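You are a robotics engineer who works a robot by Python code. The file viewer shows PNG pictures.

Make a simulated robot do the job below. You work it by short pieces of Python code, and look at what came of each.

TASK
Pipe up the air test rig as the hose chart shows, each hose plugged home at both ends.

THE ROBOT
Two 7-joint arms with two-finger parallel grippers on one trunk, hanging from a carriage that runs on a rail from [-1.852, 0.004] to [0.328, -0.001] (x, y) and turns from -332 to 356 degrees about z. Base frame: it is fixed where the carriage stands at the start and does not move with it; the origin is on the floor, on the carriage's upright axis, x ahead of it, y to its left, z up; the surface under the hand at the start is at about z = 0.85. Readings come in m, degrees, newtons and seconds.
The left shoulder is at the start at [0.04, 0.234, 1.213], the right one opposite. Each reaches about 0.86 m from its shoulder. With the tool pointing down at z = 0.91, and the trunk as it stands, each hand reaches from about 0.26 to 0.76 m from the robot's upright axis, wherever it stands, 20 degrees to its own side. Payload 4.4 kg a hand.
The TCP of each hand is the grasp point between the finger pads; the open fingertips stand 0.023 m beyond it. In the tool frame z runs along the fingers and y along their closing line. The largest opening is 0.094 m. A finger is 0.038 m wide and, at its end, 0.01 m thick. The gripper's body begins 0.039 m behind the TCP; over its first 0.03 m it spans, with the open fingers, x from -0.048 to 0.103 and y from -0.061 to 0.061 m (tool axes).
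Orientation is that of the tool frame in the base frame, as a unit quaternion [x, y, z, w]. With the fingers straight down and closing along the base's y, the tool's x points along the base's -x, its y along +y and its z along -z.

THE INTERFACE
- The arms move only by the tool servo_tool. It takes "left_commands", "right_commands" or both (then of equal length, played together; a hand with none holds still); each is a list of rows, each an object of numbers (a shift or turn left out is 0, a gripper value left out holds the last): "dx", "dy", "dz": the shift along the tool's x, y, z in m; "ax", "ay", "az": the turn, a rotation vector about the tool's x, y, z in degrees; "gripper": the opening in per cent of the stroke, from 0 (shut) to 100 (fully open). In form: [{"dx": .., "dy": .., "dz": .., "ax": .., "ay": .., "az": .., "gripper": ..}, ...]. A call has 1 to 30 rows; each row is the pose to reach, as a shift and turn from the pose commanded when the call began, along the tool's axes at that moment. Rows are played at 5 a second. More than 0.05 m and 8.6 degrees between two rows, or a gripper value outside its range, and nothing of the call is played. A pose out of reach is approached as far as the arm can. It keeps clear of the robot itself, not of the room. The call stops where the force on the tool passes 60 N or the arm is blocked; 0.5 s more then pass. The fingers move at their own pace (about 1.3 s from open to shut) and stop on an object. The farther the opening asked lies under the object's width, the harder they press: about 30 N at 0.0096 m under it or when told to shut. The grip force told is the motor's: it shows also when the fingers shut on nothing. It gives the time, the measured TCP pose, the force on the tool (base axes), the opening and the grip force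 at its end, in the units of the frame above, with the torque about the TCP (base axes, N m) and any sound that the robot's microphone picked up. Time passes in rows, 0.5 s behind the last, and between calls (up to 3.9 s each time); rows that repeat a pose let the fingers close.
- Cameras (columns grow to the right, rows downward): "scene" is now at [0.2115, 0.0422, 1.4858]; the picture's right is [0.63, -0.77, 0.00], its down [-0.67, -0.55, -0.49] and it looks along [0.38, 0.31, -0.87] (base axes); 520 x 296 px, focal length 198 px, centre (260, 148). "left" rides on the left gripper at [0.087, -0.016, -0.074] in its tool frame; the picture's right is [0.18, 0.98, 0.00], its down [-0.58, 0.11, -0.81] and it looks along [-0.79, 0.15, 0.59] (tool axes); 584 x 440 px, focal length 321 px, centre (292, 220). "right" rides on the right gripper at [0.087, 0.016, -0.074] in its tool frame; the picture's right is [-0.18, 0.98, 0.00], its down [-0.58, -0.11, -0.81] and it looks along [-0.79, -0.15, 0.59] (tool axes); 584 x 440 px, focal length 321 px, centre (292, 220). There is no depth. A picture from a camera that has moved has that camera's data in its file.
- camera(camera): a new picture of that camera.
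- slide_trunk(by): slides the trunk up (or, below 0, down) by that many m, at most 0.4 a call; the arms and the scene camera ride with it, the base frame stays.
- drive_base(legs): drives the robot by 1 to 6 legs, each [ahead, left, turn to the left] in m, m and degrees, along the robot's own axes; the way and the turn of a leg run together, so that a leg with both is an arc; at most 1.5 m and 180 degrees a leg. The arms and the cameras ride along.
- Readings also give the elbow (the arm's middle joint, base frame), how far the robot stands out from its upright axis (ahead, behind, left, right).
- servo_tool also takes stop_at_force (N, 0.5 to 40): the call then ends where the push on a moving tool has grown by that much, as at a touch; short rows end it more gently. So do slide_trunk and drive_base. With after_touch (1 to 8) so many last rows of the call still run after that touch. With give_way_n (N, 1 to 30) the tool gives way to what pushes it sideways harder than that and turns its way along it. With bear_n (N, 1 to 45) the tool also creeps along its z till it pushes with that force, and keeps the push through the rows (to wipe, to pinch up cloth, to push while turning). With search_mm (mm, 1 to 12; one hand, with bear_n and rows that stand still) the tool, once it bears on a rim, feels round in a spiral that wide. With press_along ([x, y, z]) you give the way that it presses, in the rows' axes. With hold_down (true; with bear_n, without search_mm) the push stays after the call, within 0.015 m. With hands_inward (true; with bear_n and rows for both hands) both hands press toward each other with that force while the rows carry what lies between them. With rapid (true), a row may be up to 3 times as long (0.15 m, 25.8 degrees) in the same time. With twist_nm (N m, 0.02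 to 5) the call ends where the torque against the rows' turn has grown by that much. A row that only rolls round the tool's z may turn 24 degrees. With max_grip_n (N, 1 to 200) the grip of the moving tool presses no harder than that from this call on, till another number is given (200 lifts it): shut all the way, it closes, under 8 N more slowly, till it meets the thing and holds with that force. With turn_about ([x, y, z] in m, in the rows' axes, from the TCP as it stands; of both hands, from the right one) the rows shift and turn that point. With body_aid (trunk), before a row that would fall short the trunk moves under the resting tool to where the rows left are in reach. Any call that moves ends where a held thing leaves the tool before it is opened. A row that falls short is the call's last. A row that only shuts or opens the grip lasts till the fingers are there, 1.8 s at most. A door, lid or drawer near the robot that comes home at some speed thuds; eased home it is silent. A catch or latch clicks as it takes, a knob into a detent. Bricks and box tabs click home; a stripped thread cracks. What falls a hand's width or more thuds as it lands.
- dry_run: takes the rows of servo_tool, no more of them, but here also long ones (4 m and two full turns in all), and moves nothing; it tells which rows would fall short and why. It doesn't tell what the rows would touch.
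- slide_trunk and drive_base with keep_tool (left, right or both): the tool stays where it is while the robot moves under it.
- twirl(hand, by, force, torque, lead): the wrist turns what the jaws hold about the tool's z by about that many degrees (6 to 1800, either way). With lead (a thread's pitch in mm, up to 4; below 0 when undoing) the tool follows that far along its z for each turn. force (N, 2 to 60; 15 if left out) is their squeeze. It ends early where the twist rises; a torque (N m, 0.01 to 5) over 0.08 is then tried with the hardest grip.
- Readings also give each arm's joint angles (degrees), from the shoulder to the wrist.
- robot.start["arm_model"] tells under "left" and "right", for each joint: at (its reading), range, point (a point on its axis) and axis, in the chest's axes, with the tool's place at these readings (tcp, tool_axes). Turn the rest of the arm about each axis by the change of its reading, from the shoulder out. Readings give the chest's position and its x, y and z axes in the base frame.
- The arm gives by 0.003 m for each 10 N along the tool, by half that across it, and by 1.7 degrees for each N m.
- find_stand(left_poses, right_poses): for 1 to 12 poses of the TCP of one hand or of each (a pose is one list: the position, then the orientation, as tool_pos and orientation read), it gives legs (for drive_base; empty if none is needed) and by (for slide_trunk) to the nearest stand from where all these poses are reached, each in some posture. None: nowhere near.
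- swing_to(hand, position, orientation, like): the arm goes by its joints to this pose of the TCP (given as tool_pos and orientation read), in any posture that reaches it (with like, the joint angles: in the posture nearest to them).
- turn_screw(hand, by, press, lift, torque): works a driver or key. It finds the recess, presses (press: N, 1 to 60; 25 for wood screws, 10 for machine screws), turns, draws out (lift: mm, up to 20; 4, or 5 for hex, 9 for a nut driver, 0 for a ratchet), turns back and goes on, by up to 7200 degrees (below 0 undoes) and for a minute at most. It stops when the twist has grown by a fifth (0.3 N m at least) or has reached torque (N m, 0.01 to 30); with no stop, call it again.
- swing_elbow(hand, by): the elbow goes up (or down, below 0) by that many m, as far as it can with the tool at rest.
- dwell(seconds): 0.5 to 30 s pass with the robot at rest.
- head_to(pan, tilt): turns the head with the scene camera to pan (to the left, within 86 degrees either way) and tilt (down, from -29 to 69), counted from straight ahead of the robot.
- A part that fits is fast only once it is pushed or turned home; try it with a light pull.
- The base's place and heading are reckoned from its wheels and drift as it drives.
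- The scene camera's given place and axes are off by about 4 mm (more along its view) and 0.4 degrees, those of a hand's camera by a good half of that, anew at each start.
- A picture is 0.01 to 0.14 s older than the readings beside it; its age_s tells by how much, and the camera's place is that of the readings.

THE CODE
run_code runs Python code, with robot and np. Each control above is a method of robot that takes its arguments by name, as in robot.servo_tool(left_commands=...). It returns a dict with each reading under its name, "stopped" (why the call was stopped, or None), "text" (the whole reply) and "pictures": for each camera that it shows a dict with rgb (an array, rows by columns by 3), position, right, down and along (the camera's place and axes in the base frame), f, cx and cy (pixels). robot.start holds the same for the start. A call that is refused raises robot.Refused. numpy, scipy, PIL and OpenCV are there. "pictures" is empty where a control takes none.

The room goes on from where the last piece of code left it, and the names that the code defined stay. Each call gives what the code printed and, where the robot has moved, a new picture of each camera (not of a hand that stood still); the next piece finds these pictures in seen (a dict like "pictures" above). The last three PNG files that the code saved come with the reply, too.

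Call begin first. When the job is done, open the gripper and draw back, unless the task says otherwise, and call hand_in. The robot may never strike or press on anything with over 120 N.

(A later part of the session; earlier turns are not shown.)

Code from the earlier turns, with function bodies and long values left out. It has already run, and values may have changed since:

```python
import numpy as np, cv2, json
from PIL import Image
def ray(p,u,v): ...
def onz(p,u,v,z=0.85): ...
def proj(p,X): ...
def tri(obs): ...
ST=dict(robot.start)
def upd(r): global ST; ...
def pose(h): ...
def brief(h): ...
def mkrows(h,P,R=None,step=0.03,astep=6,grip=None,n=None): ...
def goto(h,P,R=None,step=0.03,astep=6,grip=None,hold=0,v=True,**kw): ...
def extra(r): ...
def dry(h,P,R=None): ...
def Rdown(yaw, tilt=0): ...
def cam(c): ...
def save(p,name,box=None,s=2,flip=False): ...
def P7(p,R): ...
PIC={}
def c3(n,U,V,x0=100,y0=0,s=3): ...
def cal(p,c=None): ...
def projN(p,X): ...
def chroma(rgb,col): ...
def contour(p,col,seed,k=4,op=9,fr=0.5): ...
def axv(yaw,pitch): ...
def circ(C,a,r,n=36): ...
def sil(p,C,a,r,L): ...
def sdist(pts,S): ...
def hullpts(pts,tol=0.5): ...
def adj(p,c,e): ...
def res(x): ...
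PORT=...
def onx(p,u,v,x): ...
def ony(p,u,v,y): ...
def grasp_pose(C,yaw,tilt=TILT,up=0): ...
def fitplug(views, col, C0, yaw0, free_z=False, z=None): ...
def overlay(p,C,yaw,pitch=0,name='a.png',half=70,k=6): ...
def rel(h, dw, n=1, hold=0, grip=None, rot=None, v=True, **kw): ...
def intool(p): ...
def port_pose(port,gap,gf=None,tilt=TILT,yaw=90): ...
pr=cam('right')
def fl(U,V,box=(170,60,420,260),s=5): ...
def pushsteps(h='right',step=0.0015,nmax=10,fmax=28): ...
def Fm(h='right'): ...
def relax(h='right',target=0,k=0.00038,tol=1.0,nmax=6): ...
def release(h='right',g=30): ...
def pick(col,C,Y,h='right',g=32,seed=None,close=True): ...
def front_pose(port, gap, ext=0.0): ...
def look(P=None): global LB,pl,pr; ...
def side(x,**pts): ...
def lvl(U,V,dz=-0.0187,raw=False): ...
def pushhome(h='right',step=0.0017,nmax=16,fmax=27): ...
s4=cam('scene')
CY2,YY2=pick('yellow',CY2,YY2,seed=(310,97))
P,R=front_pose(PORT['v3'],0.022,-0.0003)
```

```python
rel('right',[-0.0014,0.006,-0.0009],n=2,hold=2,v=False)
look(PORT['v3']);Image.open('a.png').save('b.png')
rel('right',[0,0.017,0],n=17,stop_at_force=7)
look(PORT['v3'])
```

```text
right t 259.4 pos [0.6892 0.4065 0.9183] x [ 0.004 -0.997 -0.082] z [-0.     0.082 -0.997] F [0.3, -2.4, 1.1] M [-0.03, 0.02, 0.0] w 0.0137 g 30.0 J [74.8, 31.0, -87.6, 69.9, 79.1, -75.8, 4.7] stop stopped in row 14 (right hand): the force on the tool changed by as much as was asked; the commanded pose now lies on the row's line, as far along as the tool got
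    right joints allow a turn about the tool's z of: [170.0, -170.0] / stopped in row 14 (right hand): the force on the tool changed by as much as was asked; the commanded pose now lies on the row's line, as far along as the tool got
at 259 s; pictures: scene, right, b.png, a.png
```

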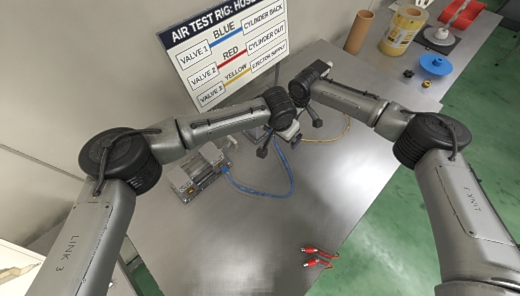

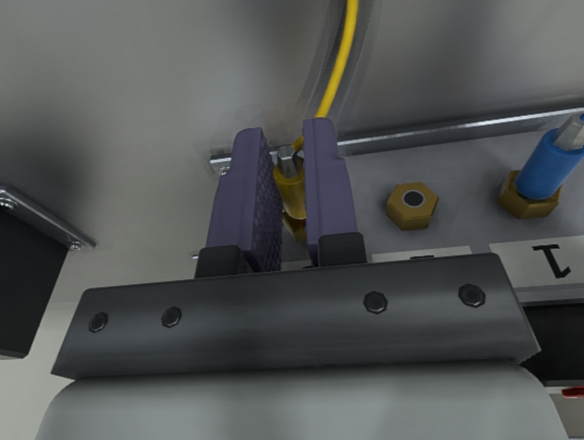

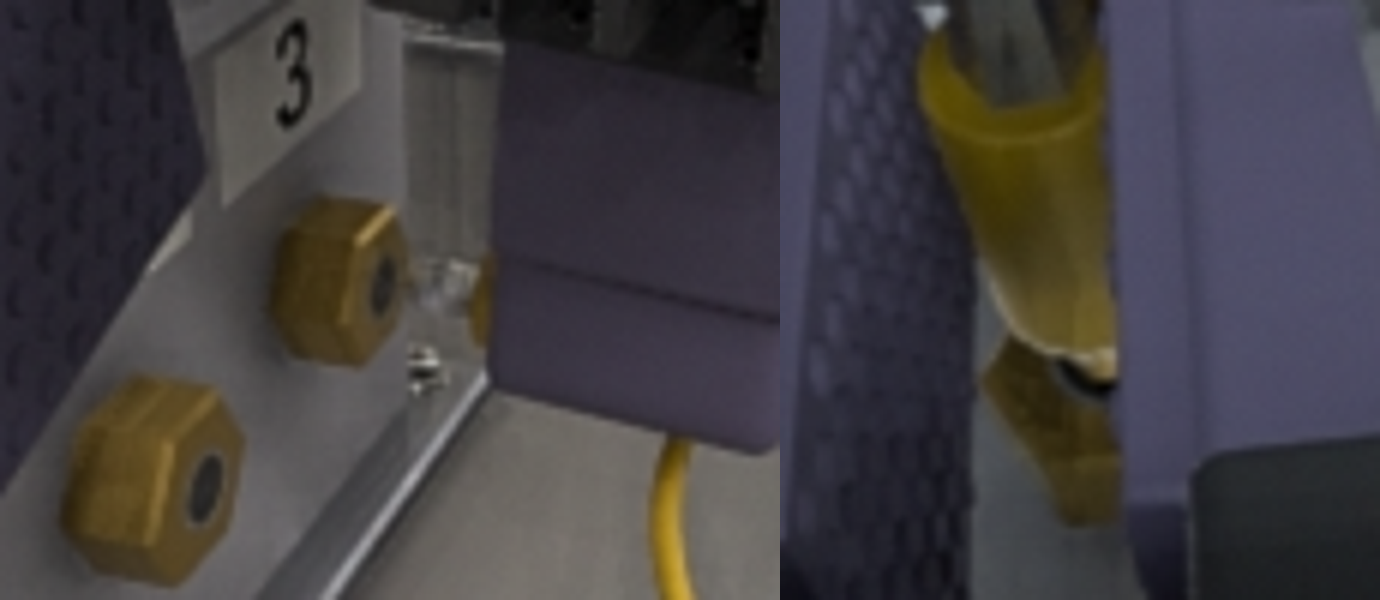

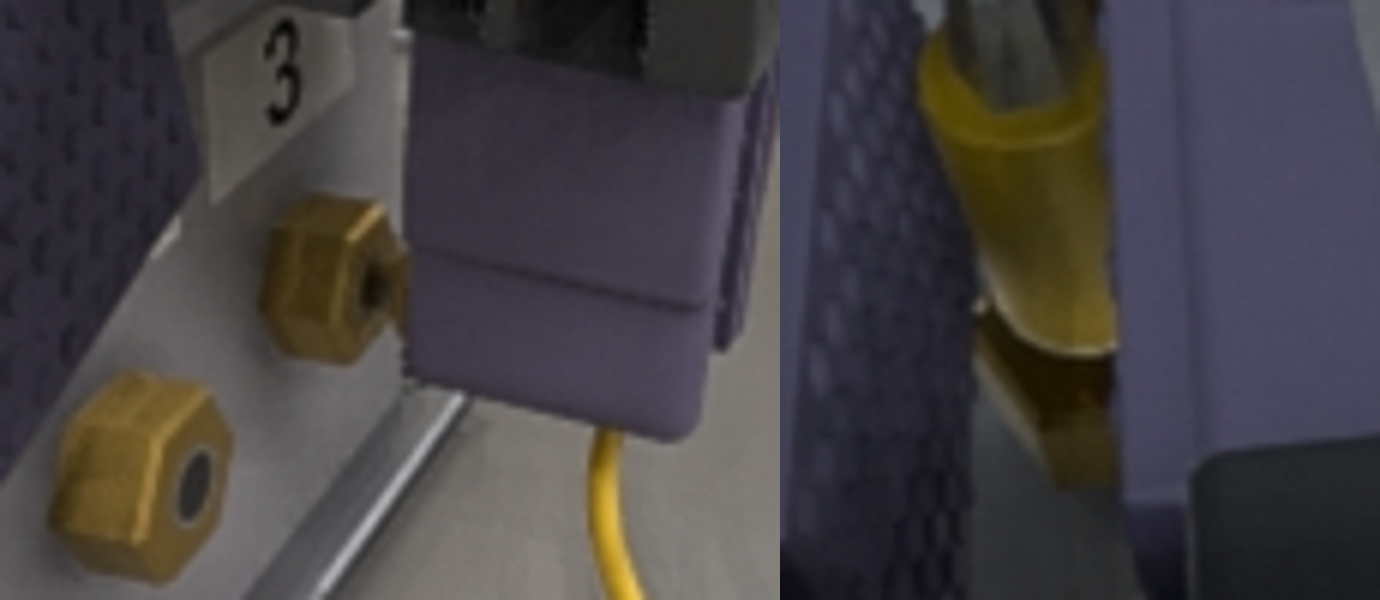

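```python
ok=pushhome(nmax=20);look(PORT['v3']);Image.open('a.png').save('b.png')
if ok:
    relax(target=0);print('pull');relax(target=4.5);look(PORT['v3']);print('back');relax(target=0)
```

```text
0 [0.6892, 0.4065, 0.9181] [ 0.29 -5.03 -0.73] [-0.16, 0.0, 0.0] []
1 [0.6892, 0.4068, 0.9182] [ 0.08 -7.69  0.06] [-0.14, -0.01, -0.02] []
2 [0.6882, 0.4079, 0.9166] [ -0.39 -10.58   1.33] [-0.13, 0.03, 0.02] []
3 [0.6883, 0.4081, 0.9167] [ -0.32 -13.31   2.14] [-0.16, 0.01, 0.04] []
4 [0.6886, 0.4098, 0.9178] [ -1.07 -15.52   2.64] [-0.17, 0.02, 0.01] []
5 [0.689, 0.4117, 0.9176] [  0.2  -12.1    1.41] [-0.19, -0.01, 0.02] ['heard: snap']
6 [0.689, 0.4118, 0.9176] [  0.24 -14.57   1.99] [-0.15, 0.0, -0.01] []
7 [0.689, 0.4119, 0.9176] [ -1.06 -18.88   3.82] [-0.17, 0.02, 0.04] []
8 [0.6897, 0.4128, 0.9187] [ -2.2  -21.59   4.02] [-0.22, 0.03, 0.01] []
   [-0.0004 -0.006   0.0002] [0.6895, 0.4127, 0.9186] [ 2.98 -7.21 -2.76] []
   [ 0.0006 -0.0027 -0.0001] [0.6895, 0.4126, 0.9185] [ 3.3  -0.97 -4.85] []
pull
   [ 0.0007 -0.0021 -0.0002] [0.6895, 0.4126, 0.9184] [ 1.86  1.61 -6.06] []
   [ 0.0004 -0.0011 -0.0003] [0.6896, 0.4125, 0.9183] [ 1.56  4.54 -5.09] []
back
   [ 0.0003  0.0017 -0.0003] [0.6896, 0.4125, 0.9183] [-0.36  2.22 -4.03] []
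   [-0.0001  0.0008 -0.0002] [0.6897, 0.4125, 0.9183] [-1.3  -1.19 -2.17] []
   [-0.0003 -0.0005 -0.0001] [0.6896, 0.4125, 0.9183] [ 0.54  0.48 -3.15] []
at 274 s; pictures: scene, right, b.png, a.png
```

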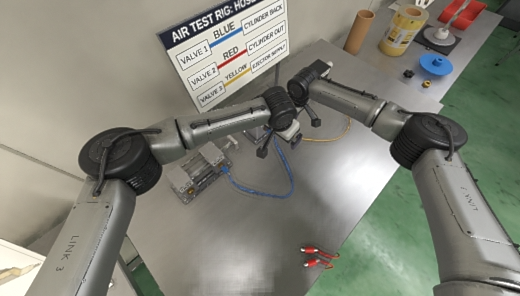

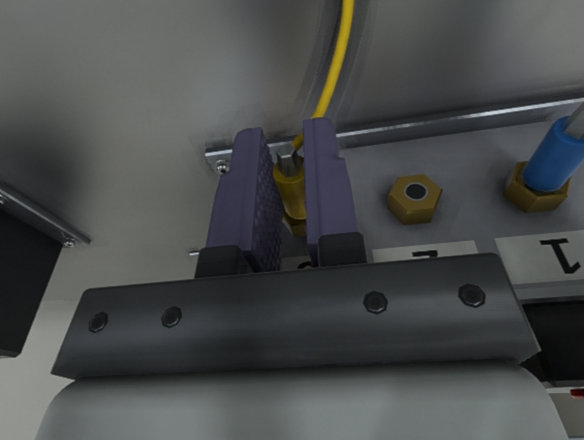

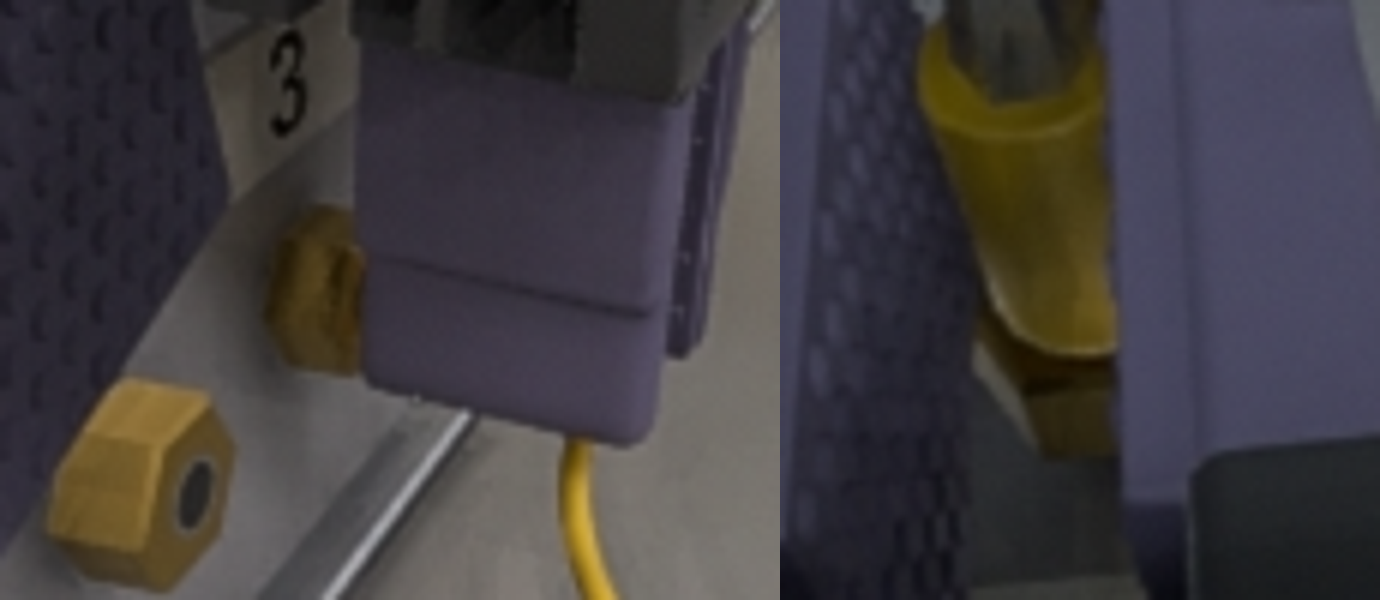

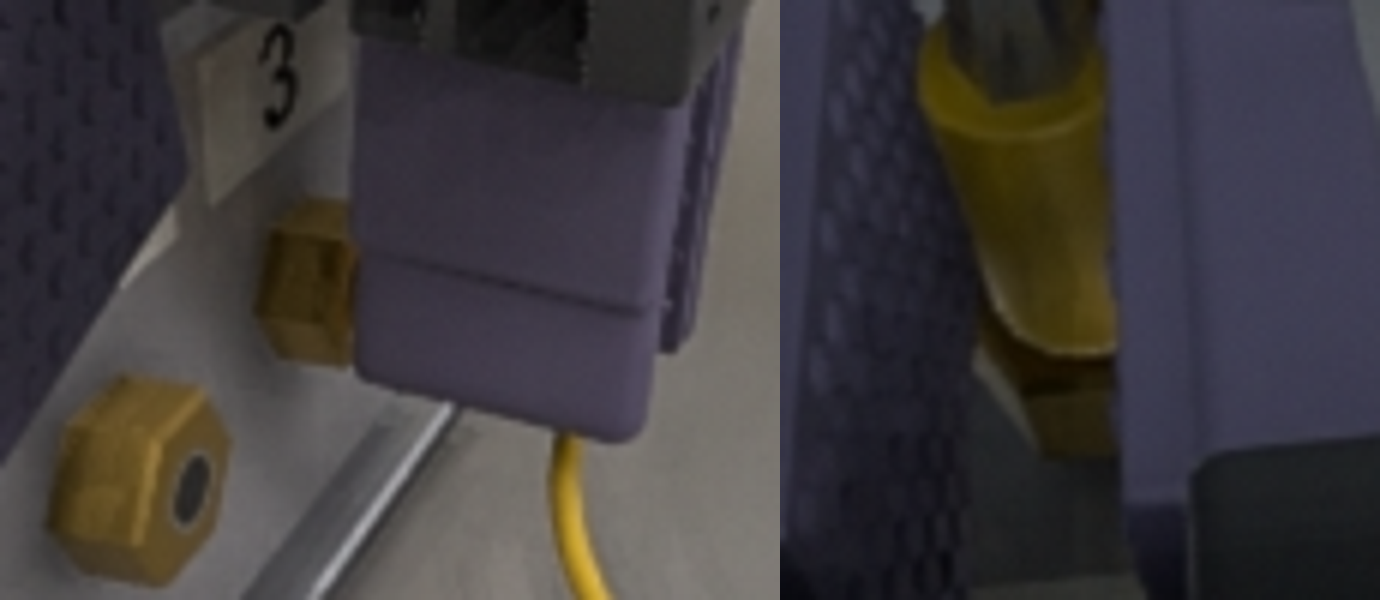

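```python
release()
pl=cam('left');save(pl,'b.png',box=(170,20,460,260),s=4,flip=True)
goto('left',[0.50,0.33,1.06],Rdown(0,15));print(ST['left_elbow'])
goto('right',[0.66,0.22,1.02],Rdown(120,5))
print('card',tri([(s4,335/3,857/3),(PIC['l0'],506,218)]))
r=upd(robot.head_to(pan=35,tilt=50))
save(cam('scene'),'a.png',s=3)
```

```text
right t 276.3 pos [0.6875 0.3709 0.9703] x [ 0.001 -0.996 -0.092] z [ 0.001  0.092 -0.996] F [0.0, 0.0, -0.3] M [-0.02, -0.01, 0.0] w 0.0284 g 0.1 J [77.3, 38.7, -85.1, 82.5, 79.7, -80.6, 9.1] stop None
    right joints allow a turn about the tool's z of: [160.0, -180.0]
left t 277.6 pos [0.4989 0.3281 1.06  ] x [-0.966  0.001 -0.26 ] z [ 0.26   0.004 -0.966] F [0.1, -0.8, -0.4] M [-0.01, 0.0, 0.0] w 0.094 g 0.1 J [88.1, 8.5, -89.8, 98.4, 79.3, -77.9, 35.6] stop None
[0.1701, 0.4906, 1.2174]
right t 279.2 pos [0.6611 0.2209 1.0204] x [ 0.501 -0.861 -0.091] z [-0.041  0.081 -0.996] F [0.0, 0.3, 0.0] M [0.01, -0.05, 0.01] w 0.0284 g 0.1 J [79.3, 61.3, -84.2, 113.9, 84.7, -83.6, -12.4] stop None
card (array([0.2006, 0.2293, 1.3399]), [array([-4.7,  6.3]), array([12.1, -0.4])])
at 281 s; pictures: scene, right, left, b.png, a.png
```

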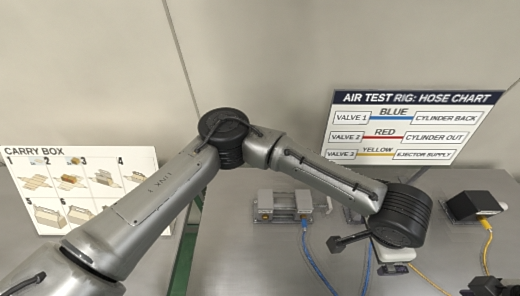

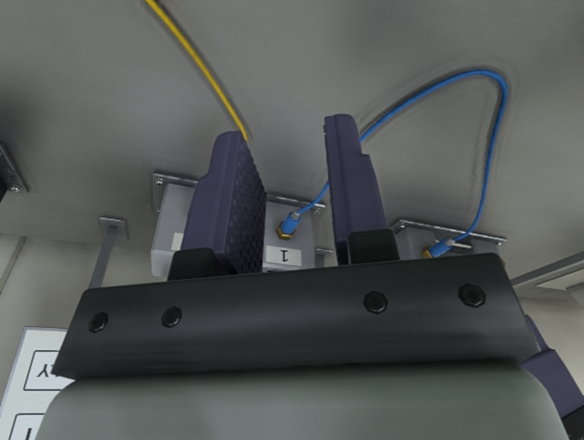

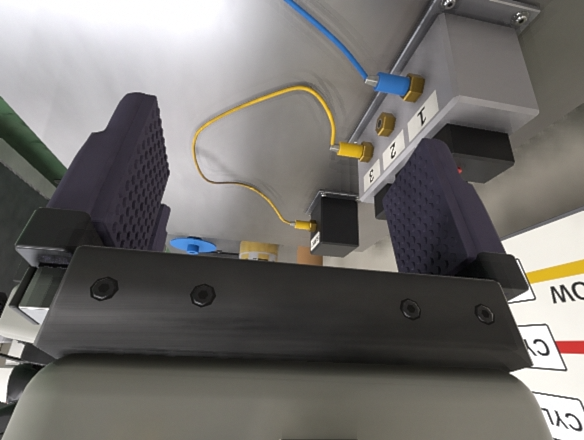

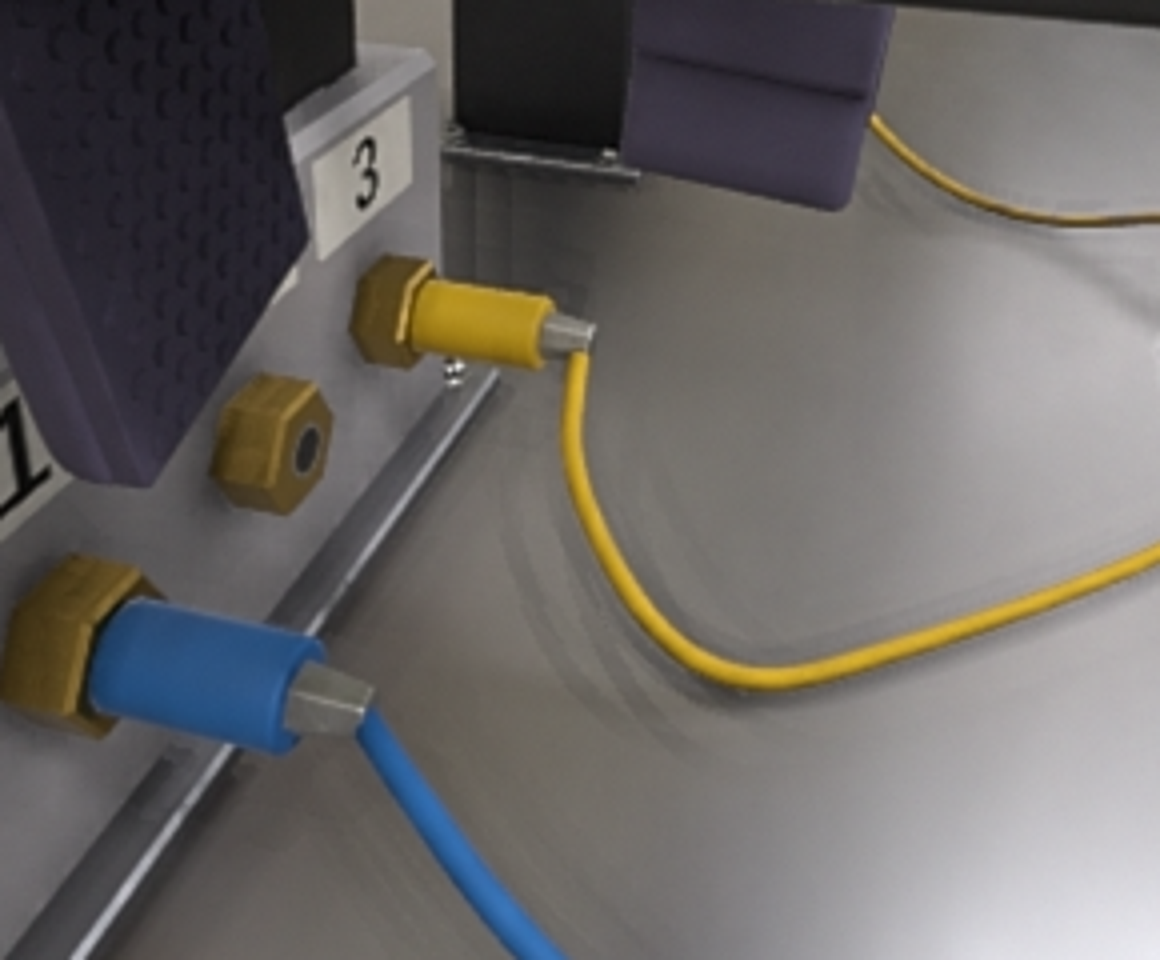

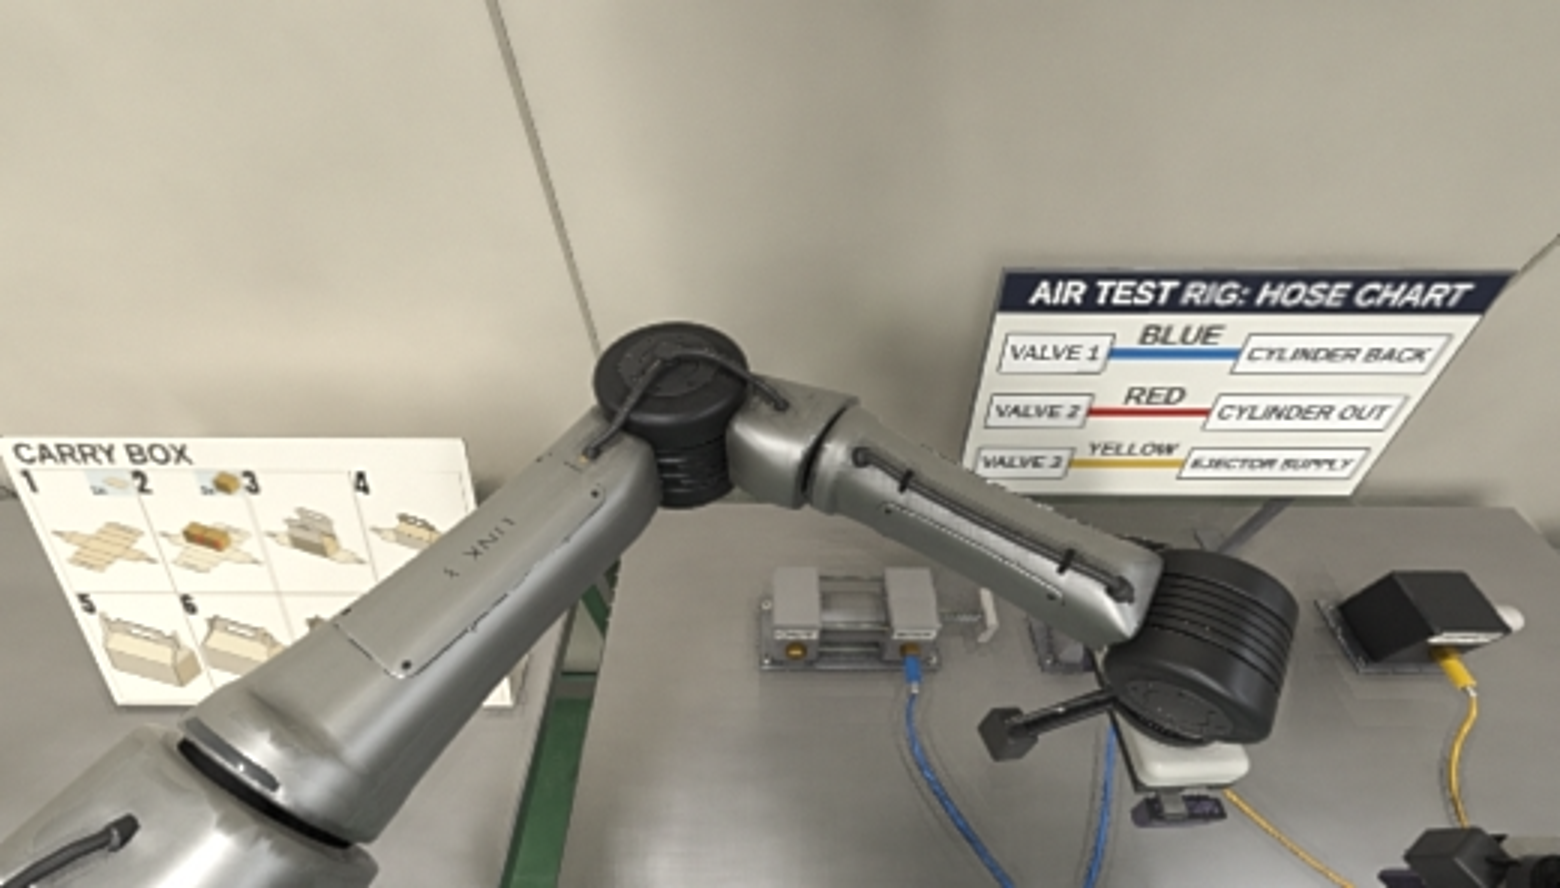

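```python
s5=cam('scene')
print('card top',tri([(s5,462/3,438/3),(PIC['l0'],506,218)]),'bottom',onz(s5,512/3,705/3,0.86))
hd=np.radians(ST['robot x, y, heading'][2]);dx=-0.02-ST['robot x, y, heading'][0]
r=upd(robot.drive_base(legs=[[float(dx*np.cos(hd)),float(-dx*np.sin(hd)),0]]));print(ST['robot x, y, heading'],r['stopped'],ST['left_elbow']);brief('right');brief('left')
r=upd(robot.head_to(pan=-25,tilt=62))
save(cam('scene'),'a.png',s=3)
```

```text
card top (array([-0.0386,  0.5465,  1.1187]), [array([ 1.7, -0.4]), array([ 5.9, -0.9])]) bottom [-0.0446  0.3975  0.86  ]
[-0.0155, 0.0017, 55.6] None [0.0039, 0.4871, 1.2147]
right t 282.6 pos [0.4957 0.2217 1.0208] x [ 0.499 -0.862 -0.09 ] z [-0.042  0.08  -0.996] F [0.8, 0.0, -0.3] M [0.0, 0.01, 0.0] w 0.0284 g 0.1 J [79.3, 61.2, -84.2, 113.7, 84.8, -83.7, -12.3] stop None
left t 282.6 pos [0.3344 0.3312 1.0613] x [-0.966 -0.002 -0.26 ] z [ 0.26   0.002 -0.966] F [0.6, 0.3, -0.3] M [0.03, 0.04, -0.03] w 0.094 g 0.2 J [88.2, 8.4, -89.7, 98.3, 79.5, -78.0, 35.5] stop None
at 284 s; pictures: scene, right, left, a.png
```

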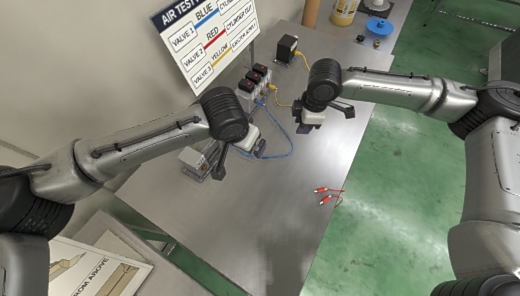

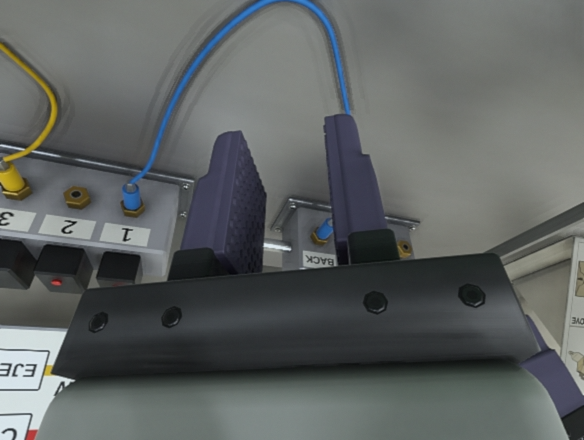

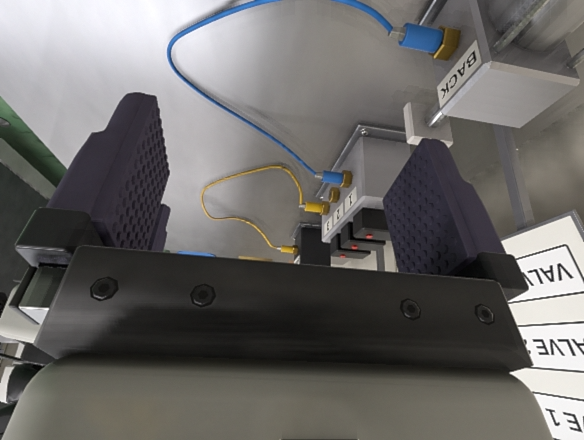

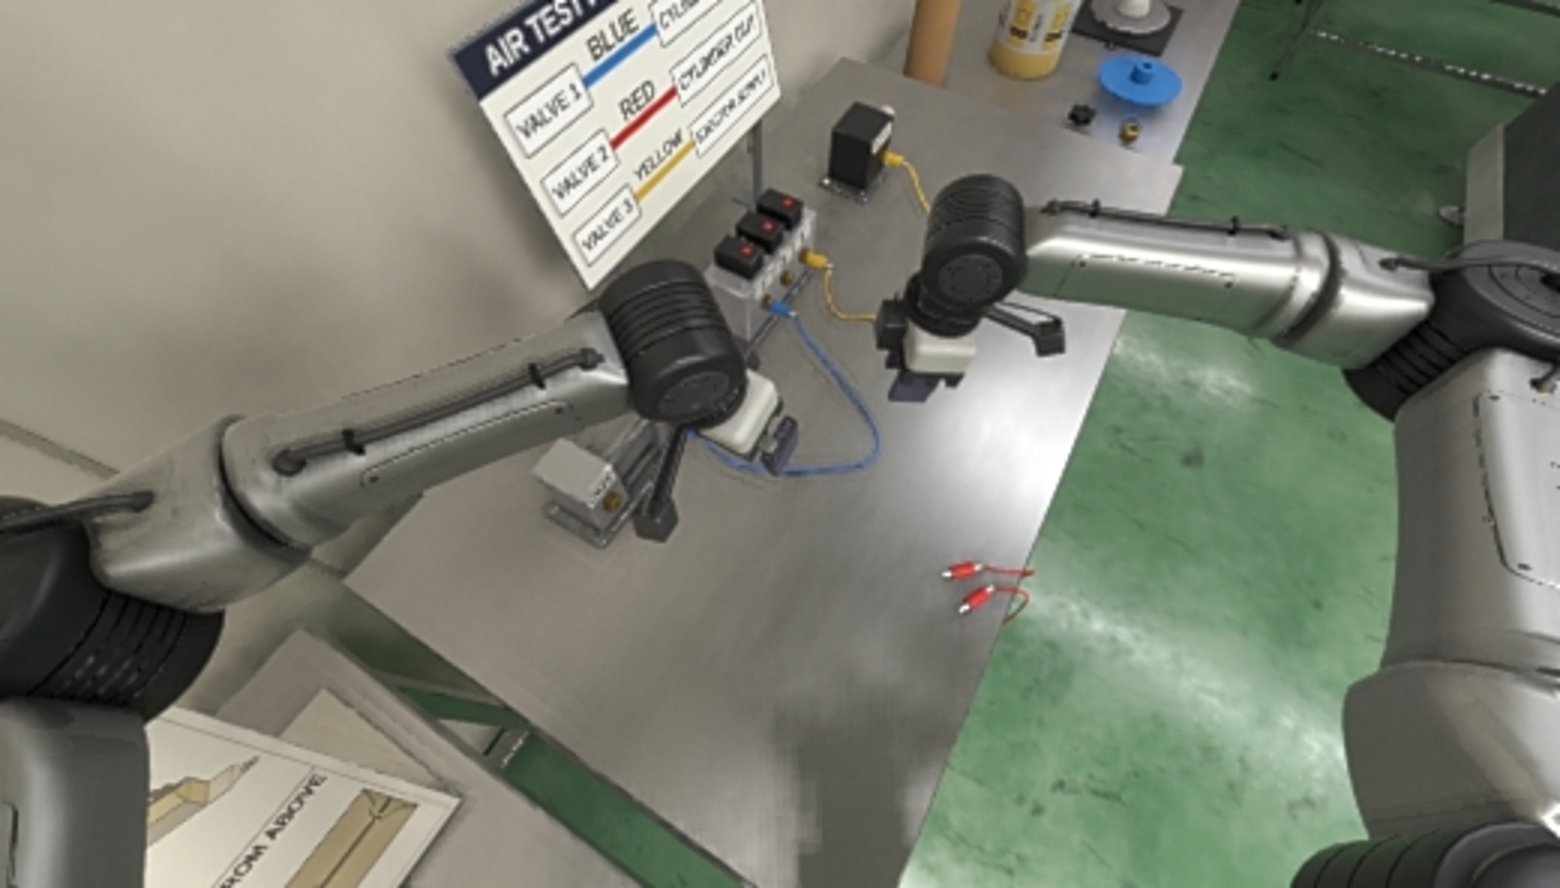

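```python
s6=cam('scene');CR1=onz(s6,964/3,570/3,0.8575);CR2=onz(s6,978/3,597/3,0.8575);print(CR1,CR2)
P,R=grasp_pose((CR1+CR2)/2,145,up=0.06);dry('right',P,R);goto('right',P,R,hold=2,grip=60)
p=cam('right');PIC['r1']=p;save(p,'a.png',box=(150,0,450,250),s=3)
```

```text
[0.3914 0.0835 0.8575] [0.3713 0.0593 0.8575]
every row is in reach
right t 286.3 pos [0.3936 0.063  0.9357] x [ 0.817 -0.571 -0.087] z [-0.07   0.051 -0.996] F [0.0, -0.7, -0.9] M [0.01, -0.01, 0.02] w 0.0564 g 0.0 J [63.4, 78.4, -91.6, 142.2, 66.4, -73.2, -23.5] stop None
at 286 s; pictures: scene, right, a.png
```

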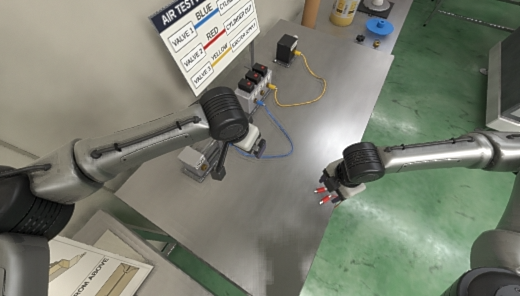

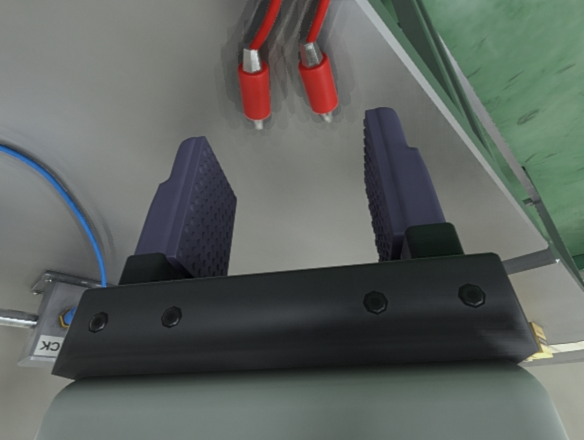

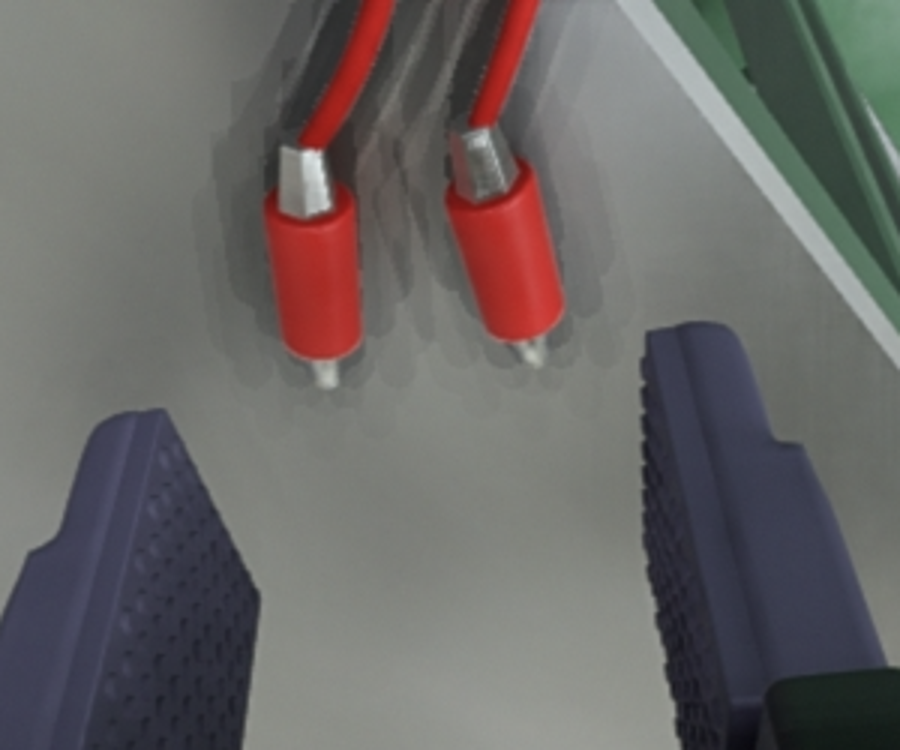

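```python
CR1,YR1,_,c1=fitplug([(p,(255,95))],'red',CR1,138,z=0.8575);CR2,YR2,_,c2=fitplug([(p,(319,87))],'red',CR2,155,z=0.8575)
print(CR1,YR1,c1,CR2,YR2,c2,np.linalg.norm(CR1-CR2))
def topview(p,c,half=0.07,z=0.856,n=800):
    xs=c[0]+np.linspace(-half,half,n);ys=c[1]+np.linspace(half,-half,n)
    Xg,Yg=np.meshgrid(xs,ys);uv=projN(cal(p),np.c_[Xg.ravel(),Yg.ravel(),np.full(n*n,z)])-0.5
    im=cv2.remap(p['rgb'],uv[:,0].reshape(n,n).astype(np.float32),uv[:,1].reshape(n,n).astype(np.float32),cv2.INTER_CUBIC)
    return im,lambda X:(int((X[0]-c[0]+half)/(2*half)*n),int((c[1]+half-X[1])/(2*half)*n))
def feet(im,m,C,Y,w,col):
    P,R=grasp_pose(C,Y)
    for sg in (1,-1):
        pts=[m(P+R.apply([x,sg*y,0.023])) for x,y in ((-.019,w/2),(.019,w/2),(.019,w/2+.01),(-.019,w/2+.01))]
        cv2.polylines(im,[np.array(pts)],True,col,2)
im,m=topview(p,(CR1+CR2)/2+[0.01,-0.01,0])
feet(im,m,CR2,YR2,0.022,(0,255,0));feet(im,m,CR1,YR1,0.022,(0,0,255))
Image.fromarray(im).save('a.png')
```

```text
[0.398  0.0817 0.8574] 133.86264829208855 1.2720036163793482 [0.3771 0.0565 0.8573] 152.37510684204557 1.7185716753020417 0.03274455575270321
at 286 s; pictures: a.png
```

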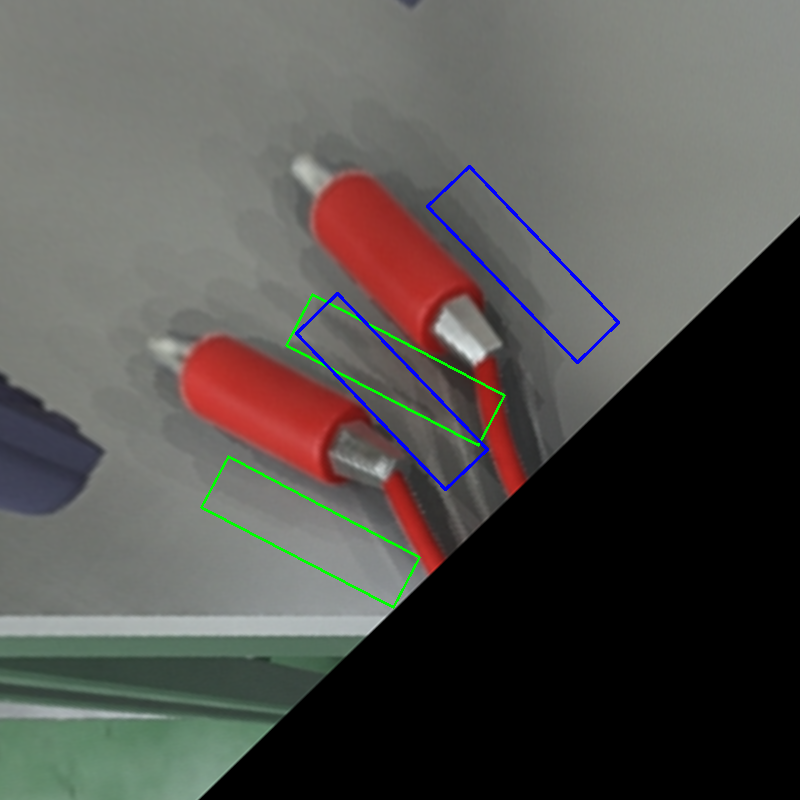

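```python
r=upd(robot.slide_trunk(by=0.08));print(ST['left_elbow'],ST['chest position'])
a2=axv(np.radians(YR2),0)
P,R=grasp_pose(CR2+a2*0.028,YR2,tilt=0);P[2]=0.8735+0.02;print(P)
dry('right',P-[0,0,0.02],R)
goto('right',P+[0,0,0.03],R,grip=25,hold=1,v=False);goto('right',P,R,grip=25,hold=3)
p=cam('right');CR2,YR2,_,c2=fitplug([(p,proj(cal(p),CR2))],'red',CR2,YR2,z=0.8575);print(CR2,YR2,c2)
save(p,'a.png',box=(150,0,450,250),s=3)
im,m=topview(PIC['r1'],(CR1+CR2)/2)
P,R=pose('right')
for sg in (1,-1):
    cv2.polylines(im,[np.array([m(P+R.apply([x,sg*y,0.023])) for x,y in ((-.019,.0118),(.019,.0118),(.019,.0218),(-.019,.0218))])],True,(0,255,0),2)
Image.fromarray(im).save('b.png')
```

```text
[0.004, 0.4886, 1.2947] [-0.0182, -0.0007, 1.3061]
[0.3649 0.0629 0.8935]
every row is in reach
right t 290.1 pos [0.3647 0.0636 0.8931] x [ 0.887 -0.462 -0.001] z [-0.003 -0.005 -1.   ] F [0.1, -0.8, -0.5] M [0.03, 0.0, -0.01] w 0.0235 g 0.1 J [52.9, 65.5, -102.1, 132.3, 45.6, -69.5, -20.2] stop None
[0.3762 0.0562 0.8573] 152.41738072003724 6.225334484870309
at 290 s; pictures: scene, right, left, a.png, b.png
```

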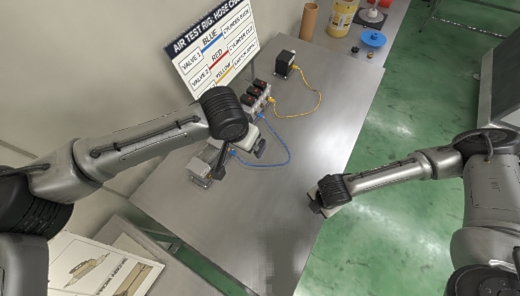

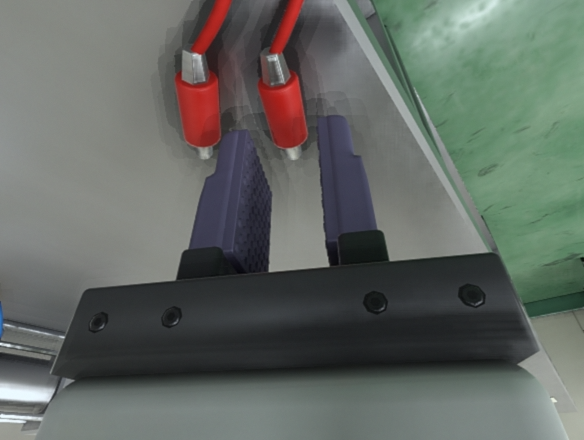

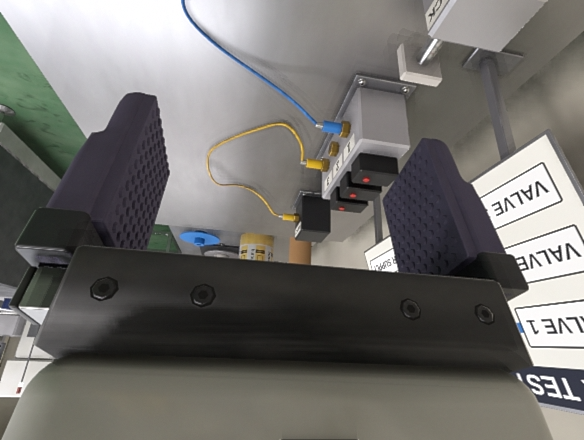

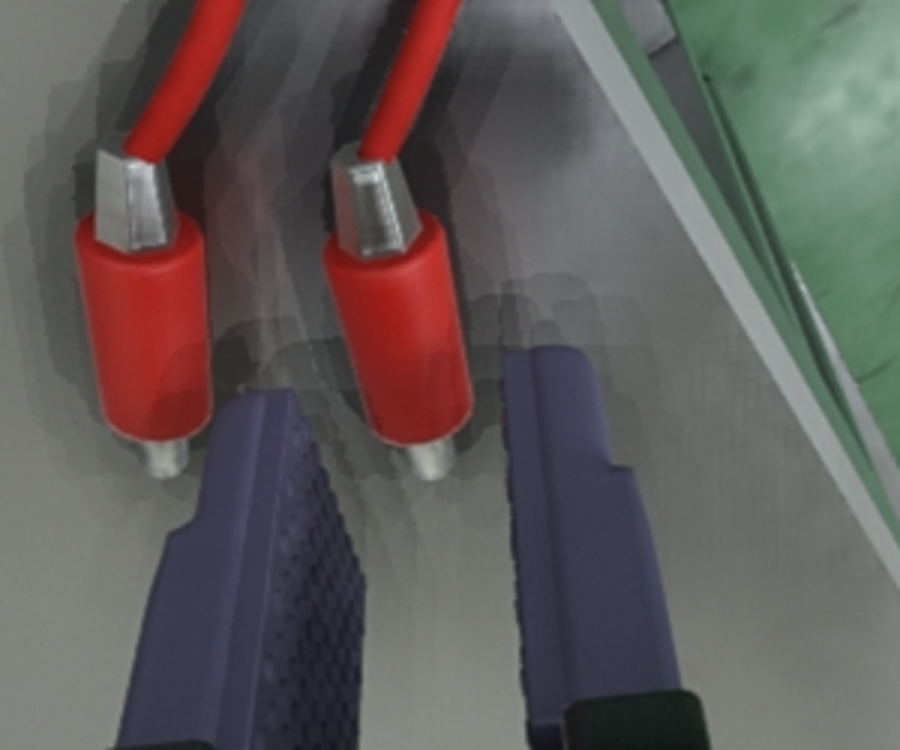

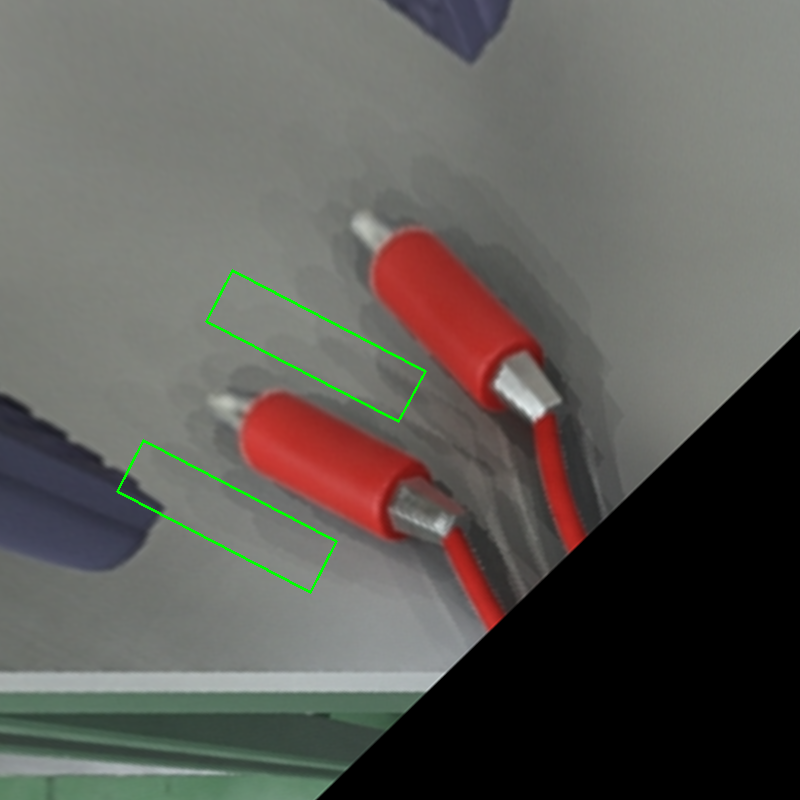

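```python
rel('right',[-0.0004,-0.0007,-0.015],n=6,hold=1,stop_at_force=3)
if not ST['stopped']:
    rel('right',[0,0,-0.009],n=10,stop_at_force=3)
if ST['right_tool_pos'][2]<0.875:
    rel('right',[0,0,0.0004],v=False);rel('right',[0,0,0],grip=0,hold=2)
    save(cam('right'),'b.png',box=(150,0,450,250),s=2)
    goto('right',[0.335,0.105,0.885],Rdown(140,0),step=0.006,astep=2,hold=1,stop_at_force=6)
save(cam('scene'),'a.png',box=(220,120,420,270),s=5)
```

```text
right t 291.7 pos [0.3643 0.0628 0.8787] x [ 0.887 -0.462 -0.001] z [-0.003 -0.005 -1.   ] F [0.0, -0.7, 0.4] M [0.0, 0.0, -0.01] w 0.0235 g 0.1 J [51.5, 64.5, -102.5, 130.3, 44.1, -68.1, -20.1] stop None
    right joints allow a turn about the tool's z of: [290.0, -170.0]
right t 293.7 pos [0.3647 0.0631 0.8735] x [ 0.887 -0.462  0.001] z [-0.001 -0.004 -1.   ] F [-0.4, -0.6, 0.8] M [0.0, 0.01, 0.02] w 0.0235 g 0.0 J [51.2, 63.9, -103.3, 129.1, 43.4, -67.2, -19.9] stop stopped in row 8 (right hand): the force on the tool changed by as much as was asked; the commanded pose now lies on the row's line, as far along as the tool got
    right joints allow a turn about the tool's z of: [290.0, -170.0] / stopped in row 8 (right hand): the force on the tool changed by as much as was asked; the commanded pose now lies on the row's line, as far along as the tool got
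right t 295.7 pos [0.3661 0.0649 0.8749] x [ 0.883 -0.47  -0.001] z [-0.002 -0.001 -1.   ] F [0.1, -0.1, 0.6] M [-0.05, 0.01, -0.02] w 0.0136 g 29.3 J [51.3, 63.9, -103.1, 129.1, 43.6, -67.2, -19.6] stop None
    right joints allow a turn about the tool's z of: [290.0, -170.0]
right t 298.2 pos [0.3327 0.1031 0.8837] x [ 0.77  -0.638 -0.002] z [-0.002  0.001 -1.   ] F [-0.6, 0.7, -0.1] M [0.03, 0.02, 0.01] w 0.0135 g 29.9 J [50.2, 56.6, -98.8, 129.3, 44.8, -73.8, -3.8] stop None
at 298 s; pictures: scene, right, b.png, a.png
```

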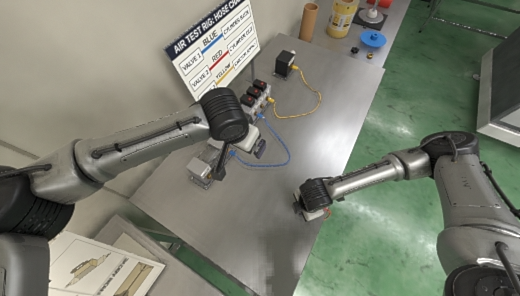

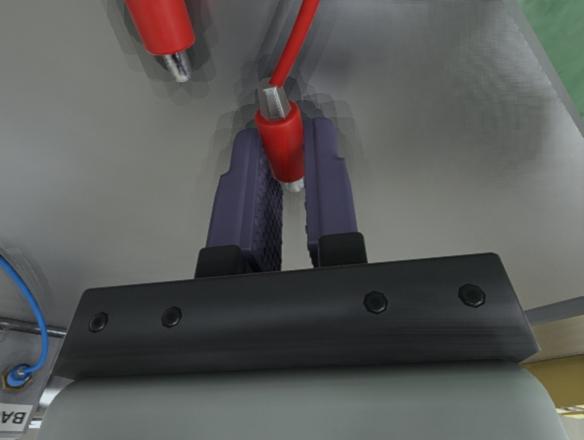

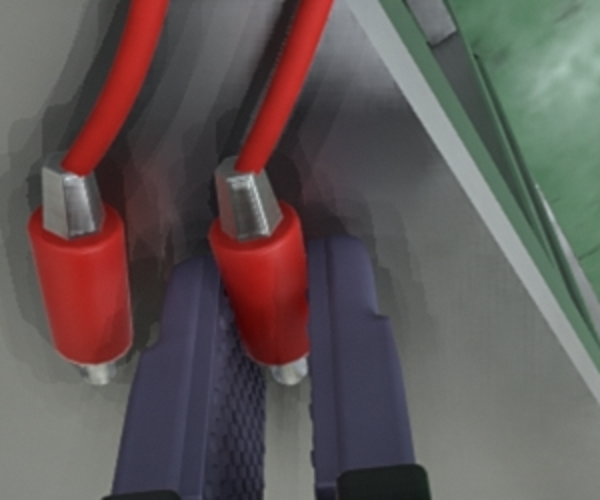

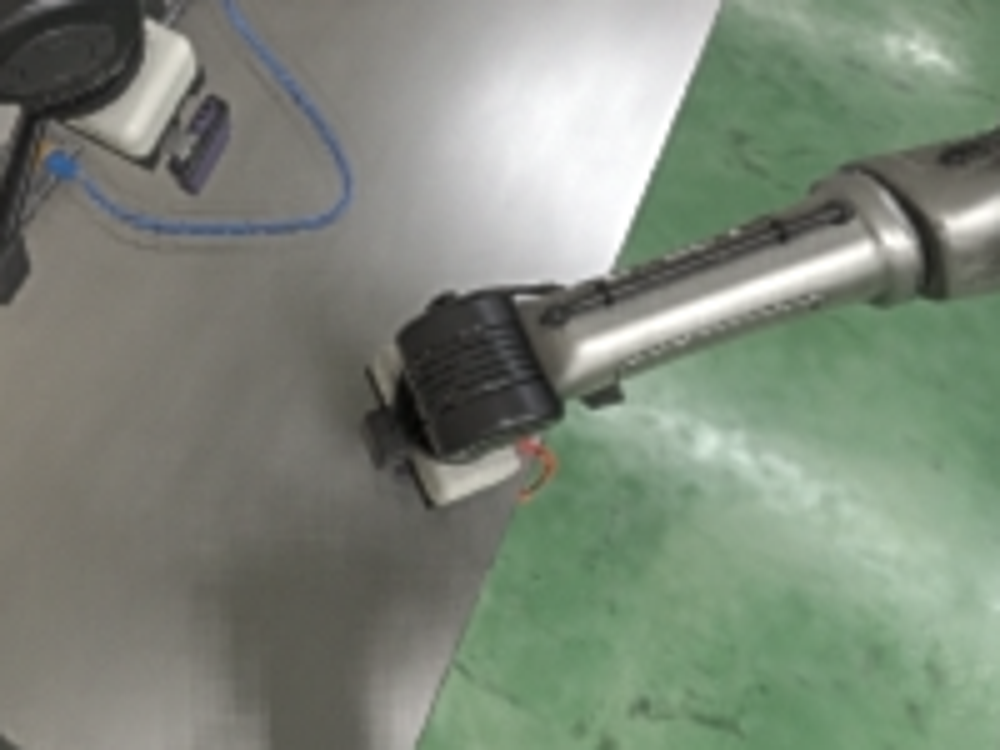

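```python
goto('left',[0.13,0.38,1.10],Rdown(-40,10));print(ST['left_elbow'],ST['stands out'])
goto('right',[0.275,0.215,0.885],Rdown(115,0),step=0.007,astep=2,hold=1,stop_at_force=6)
save(cam('left'),'b.png',box=(100,0,484,290),s=2.5,flip=True)
save(cam('scene'),'a.png',box=(220,120,420,270),s=5)
```

```text
left t 300.2 pos [0.13   0.3794 1.1005] x [-0.755  0.631 -0.178] z [ 0.136 -0.115 -0.984] F [-0.6, -0.5, 0.3] M [0.04, -0.02, -0.01] w 0.094 g 0.0 J [85.4, 39.0, -93.4, 125.7, 85.0, -76.8, -8.6] stop None
[-0.1857, 0.5408, 1.2788] [0.458, 0.094, 0.513, 0.601]
right t 305.8 pos [0.2731 0.2168 0.8851] x [ 0.419 -0.908  0.001] z [ 0.003  0.001 -1.   ] F [0.2, -0.3, 0.2] M [0.0, 0.01, 0.04] w 0.0135 g 30.1 J [49.2, 36.7, -90.3, 117.5, 49.2, -83.9, 23.8] stop None
at 306 s; pictures: scene, right, left, b.png, a.png
```

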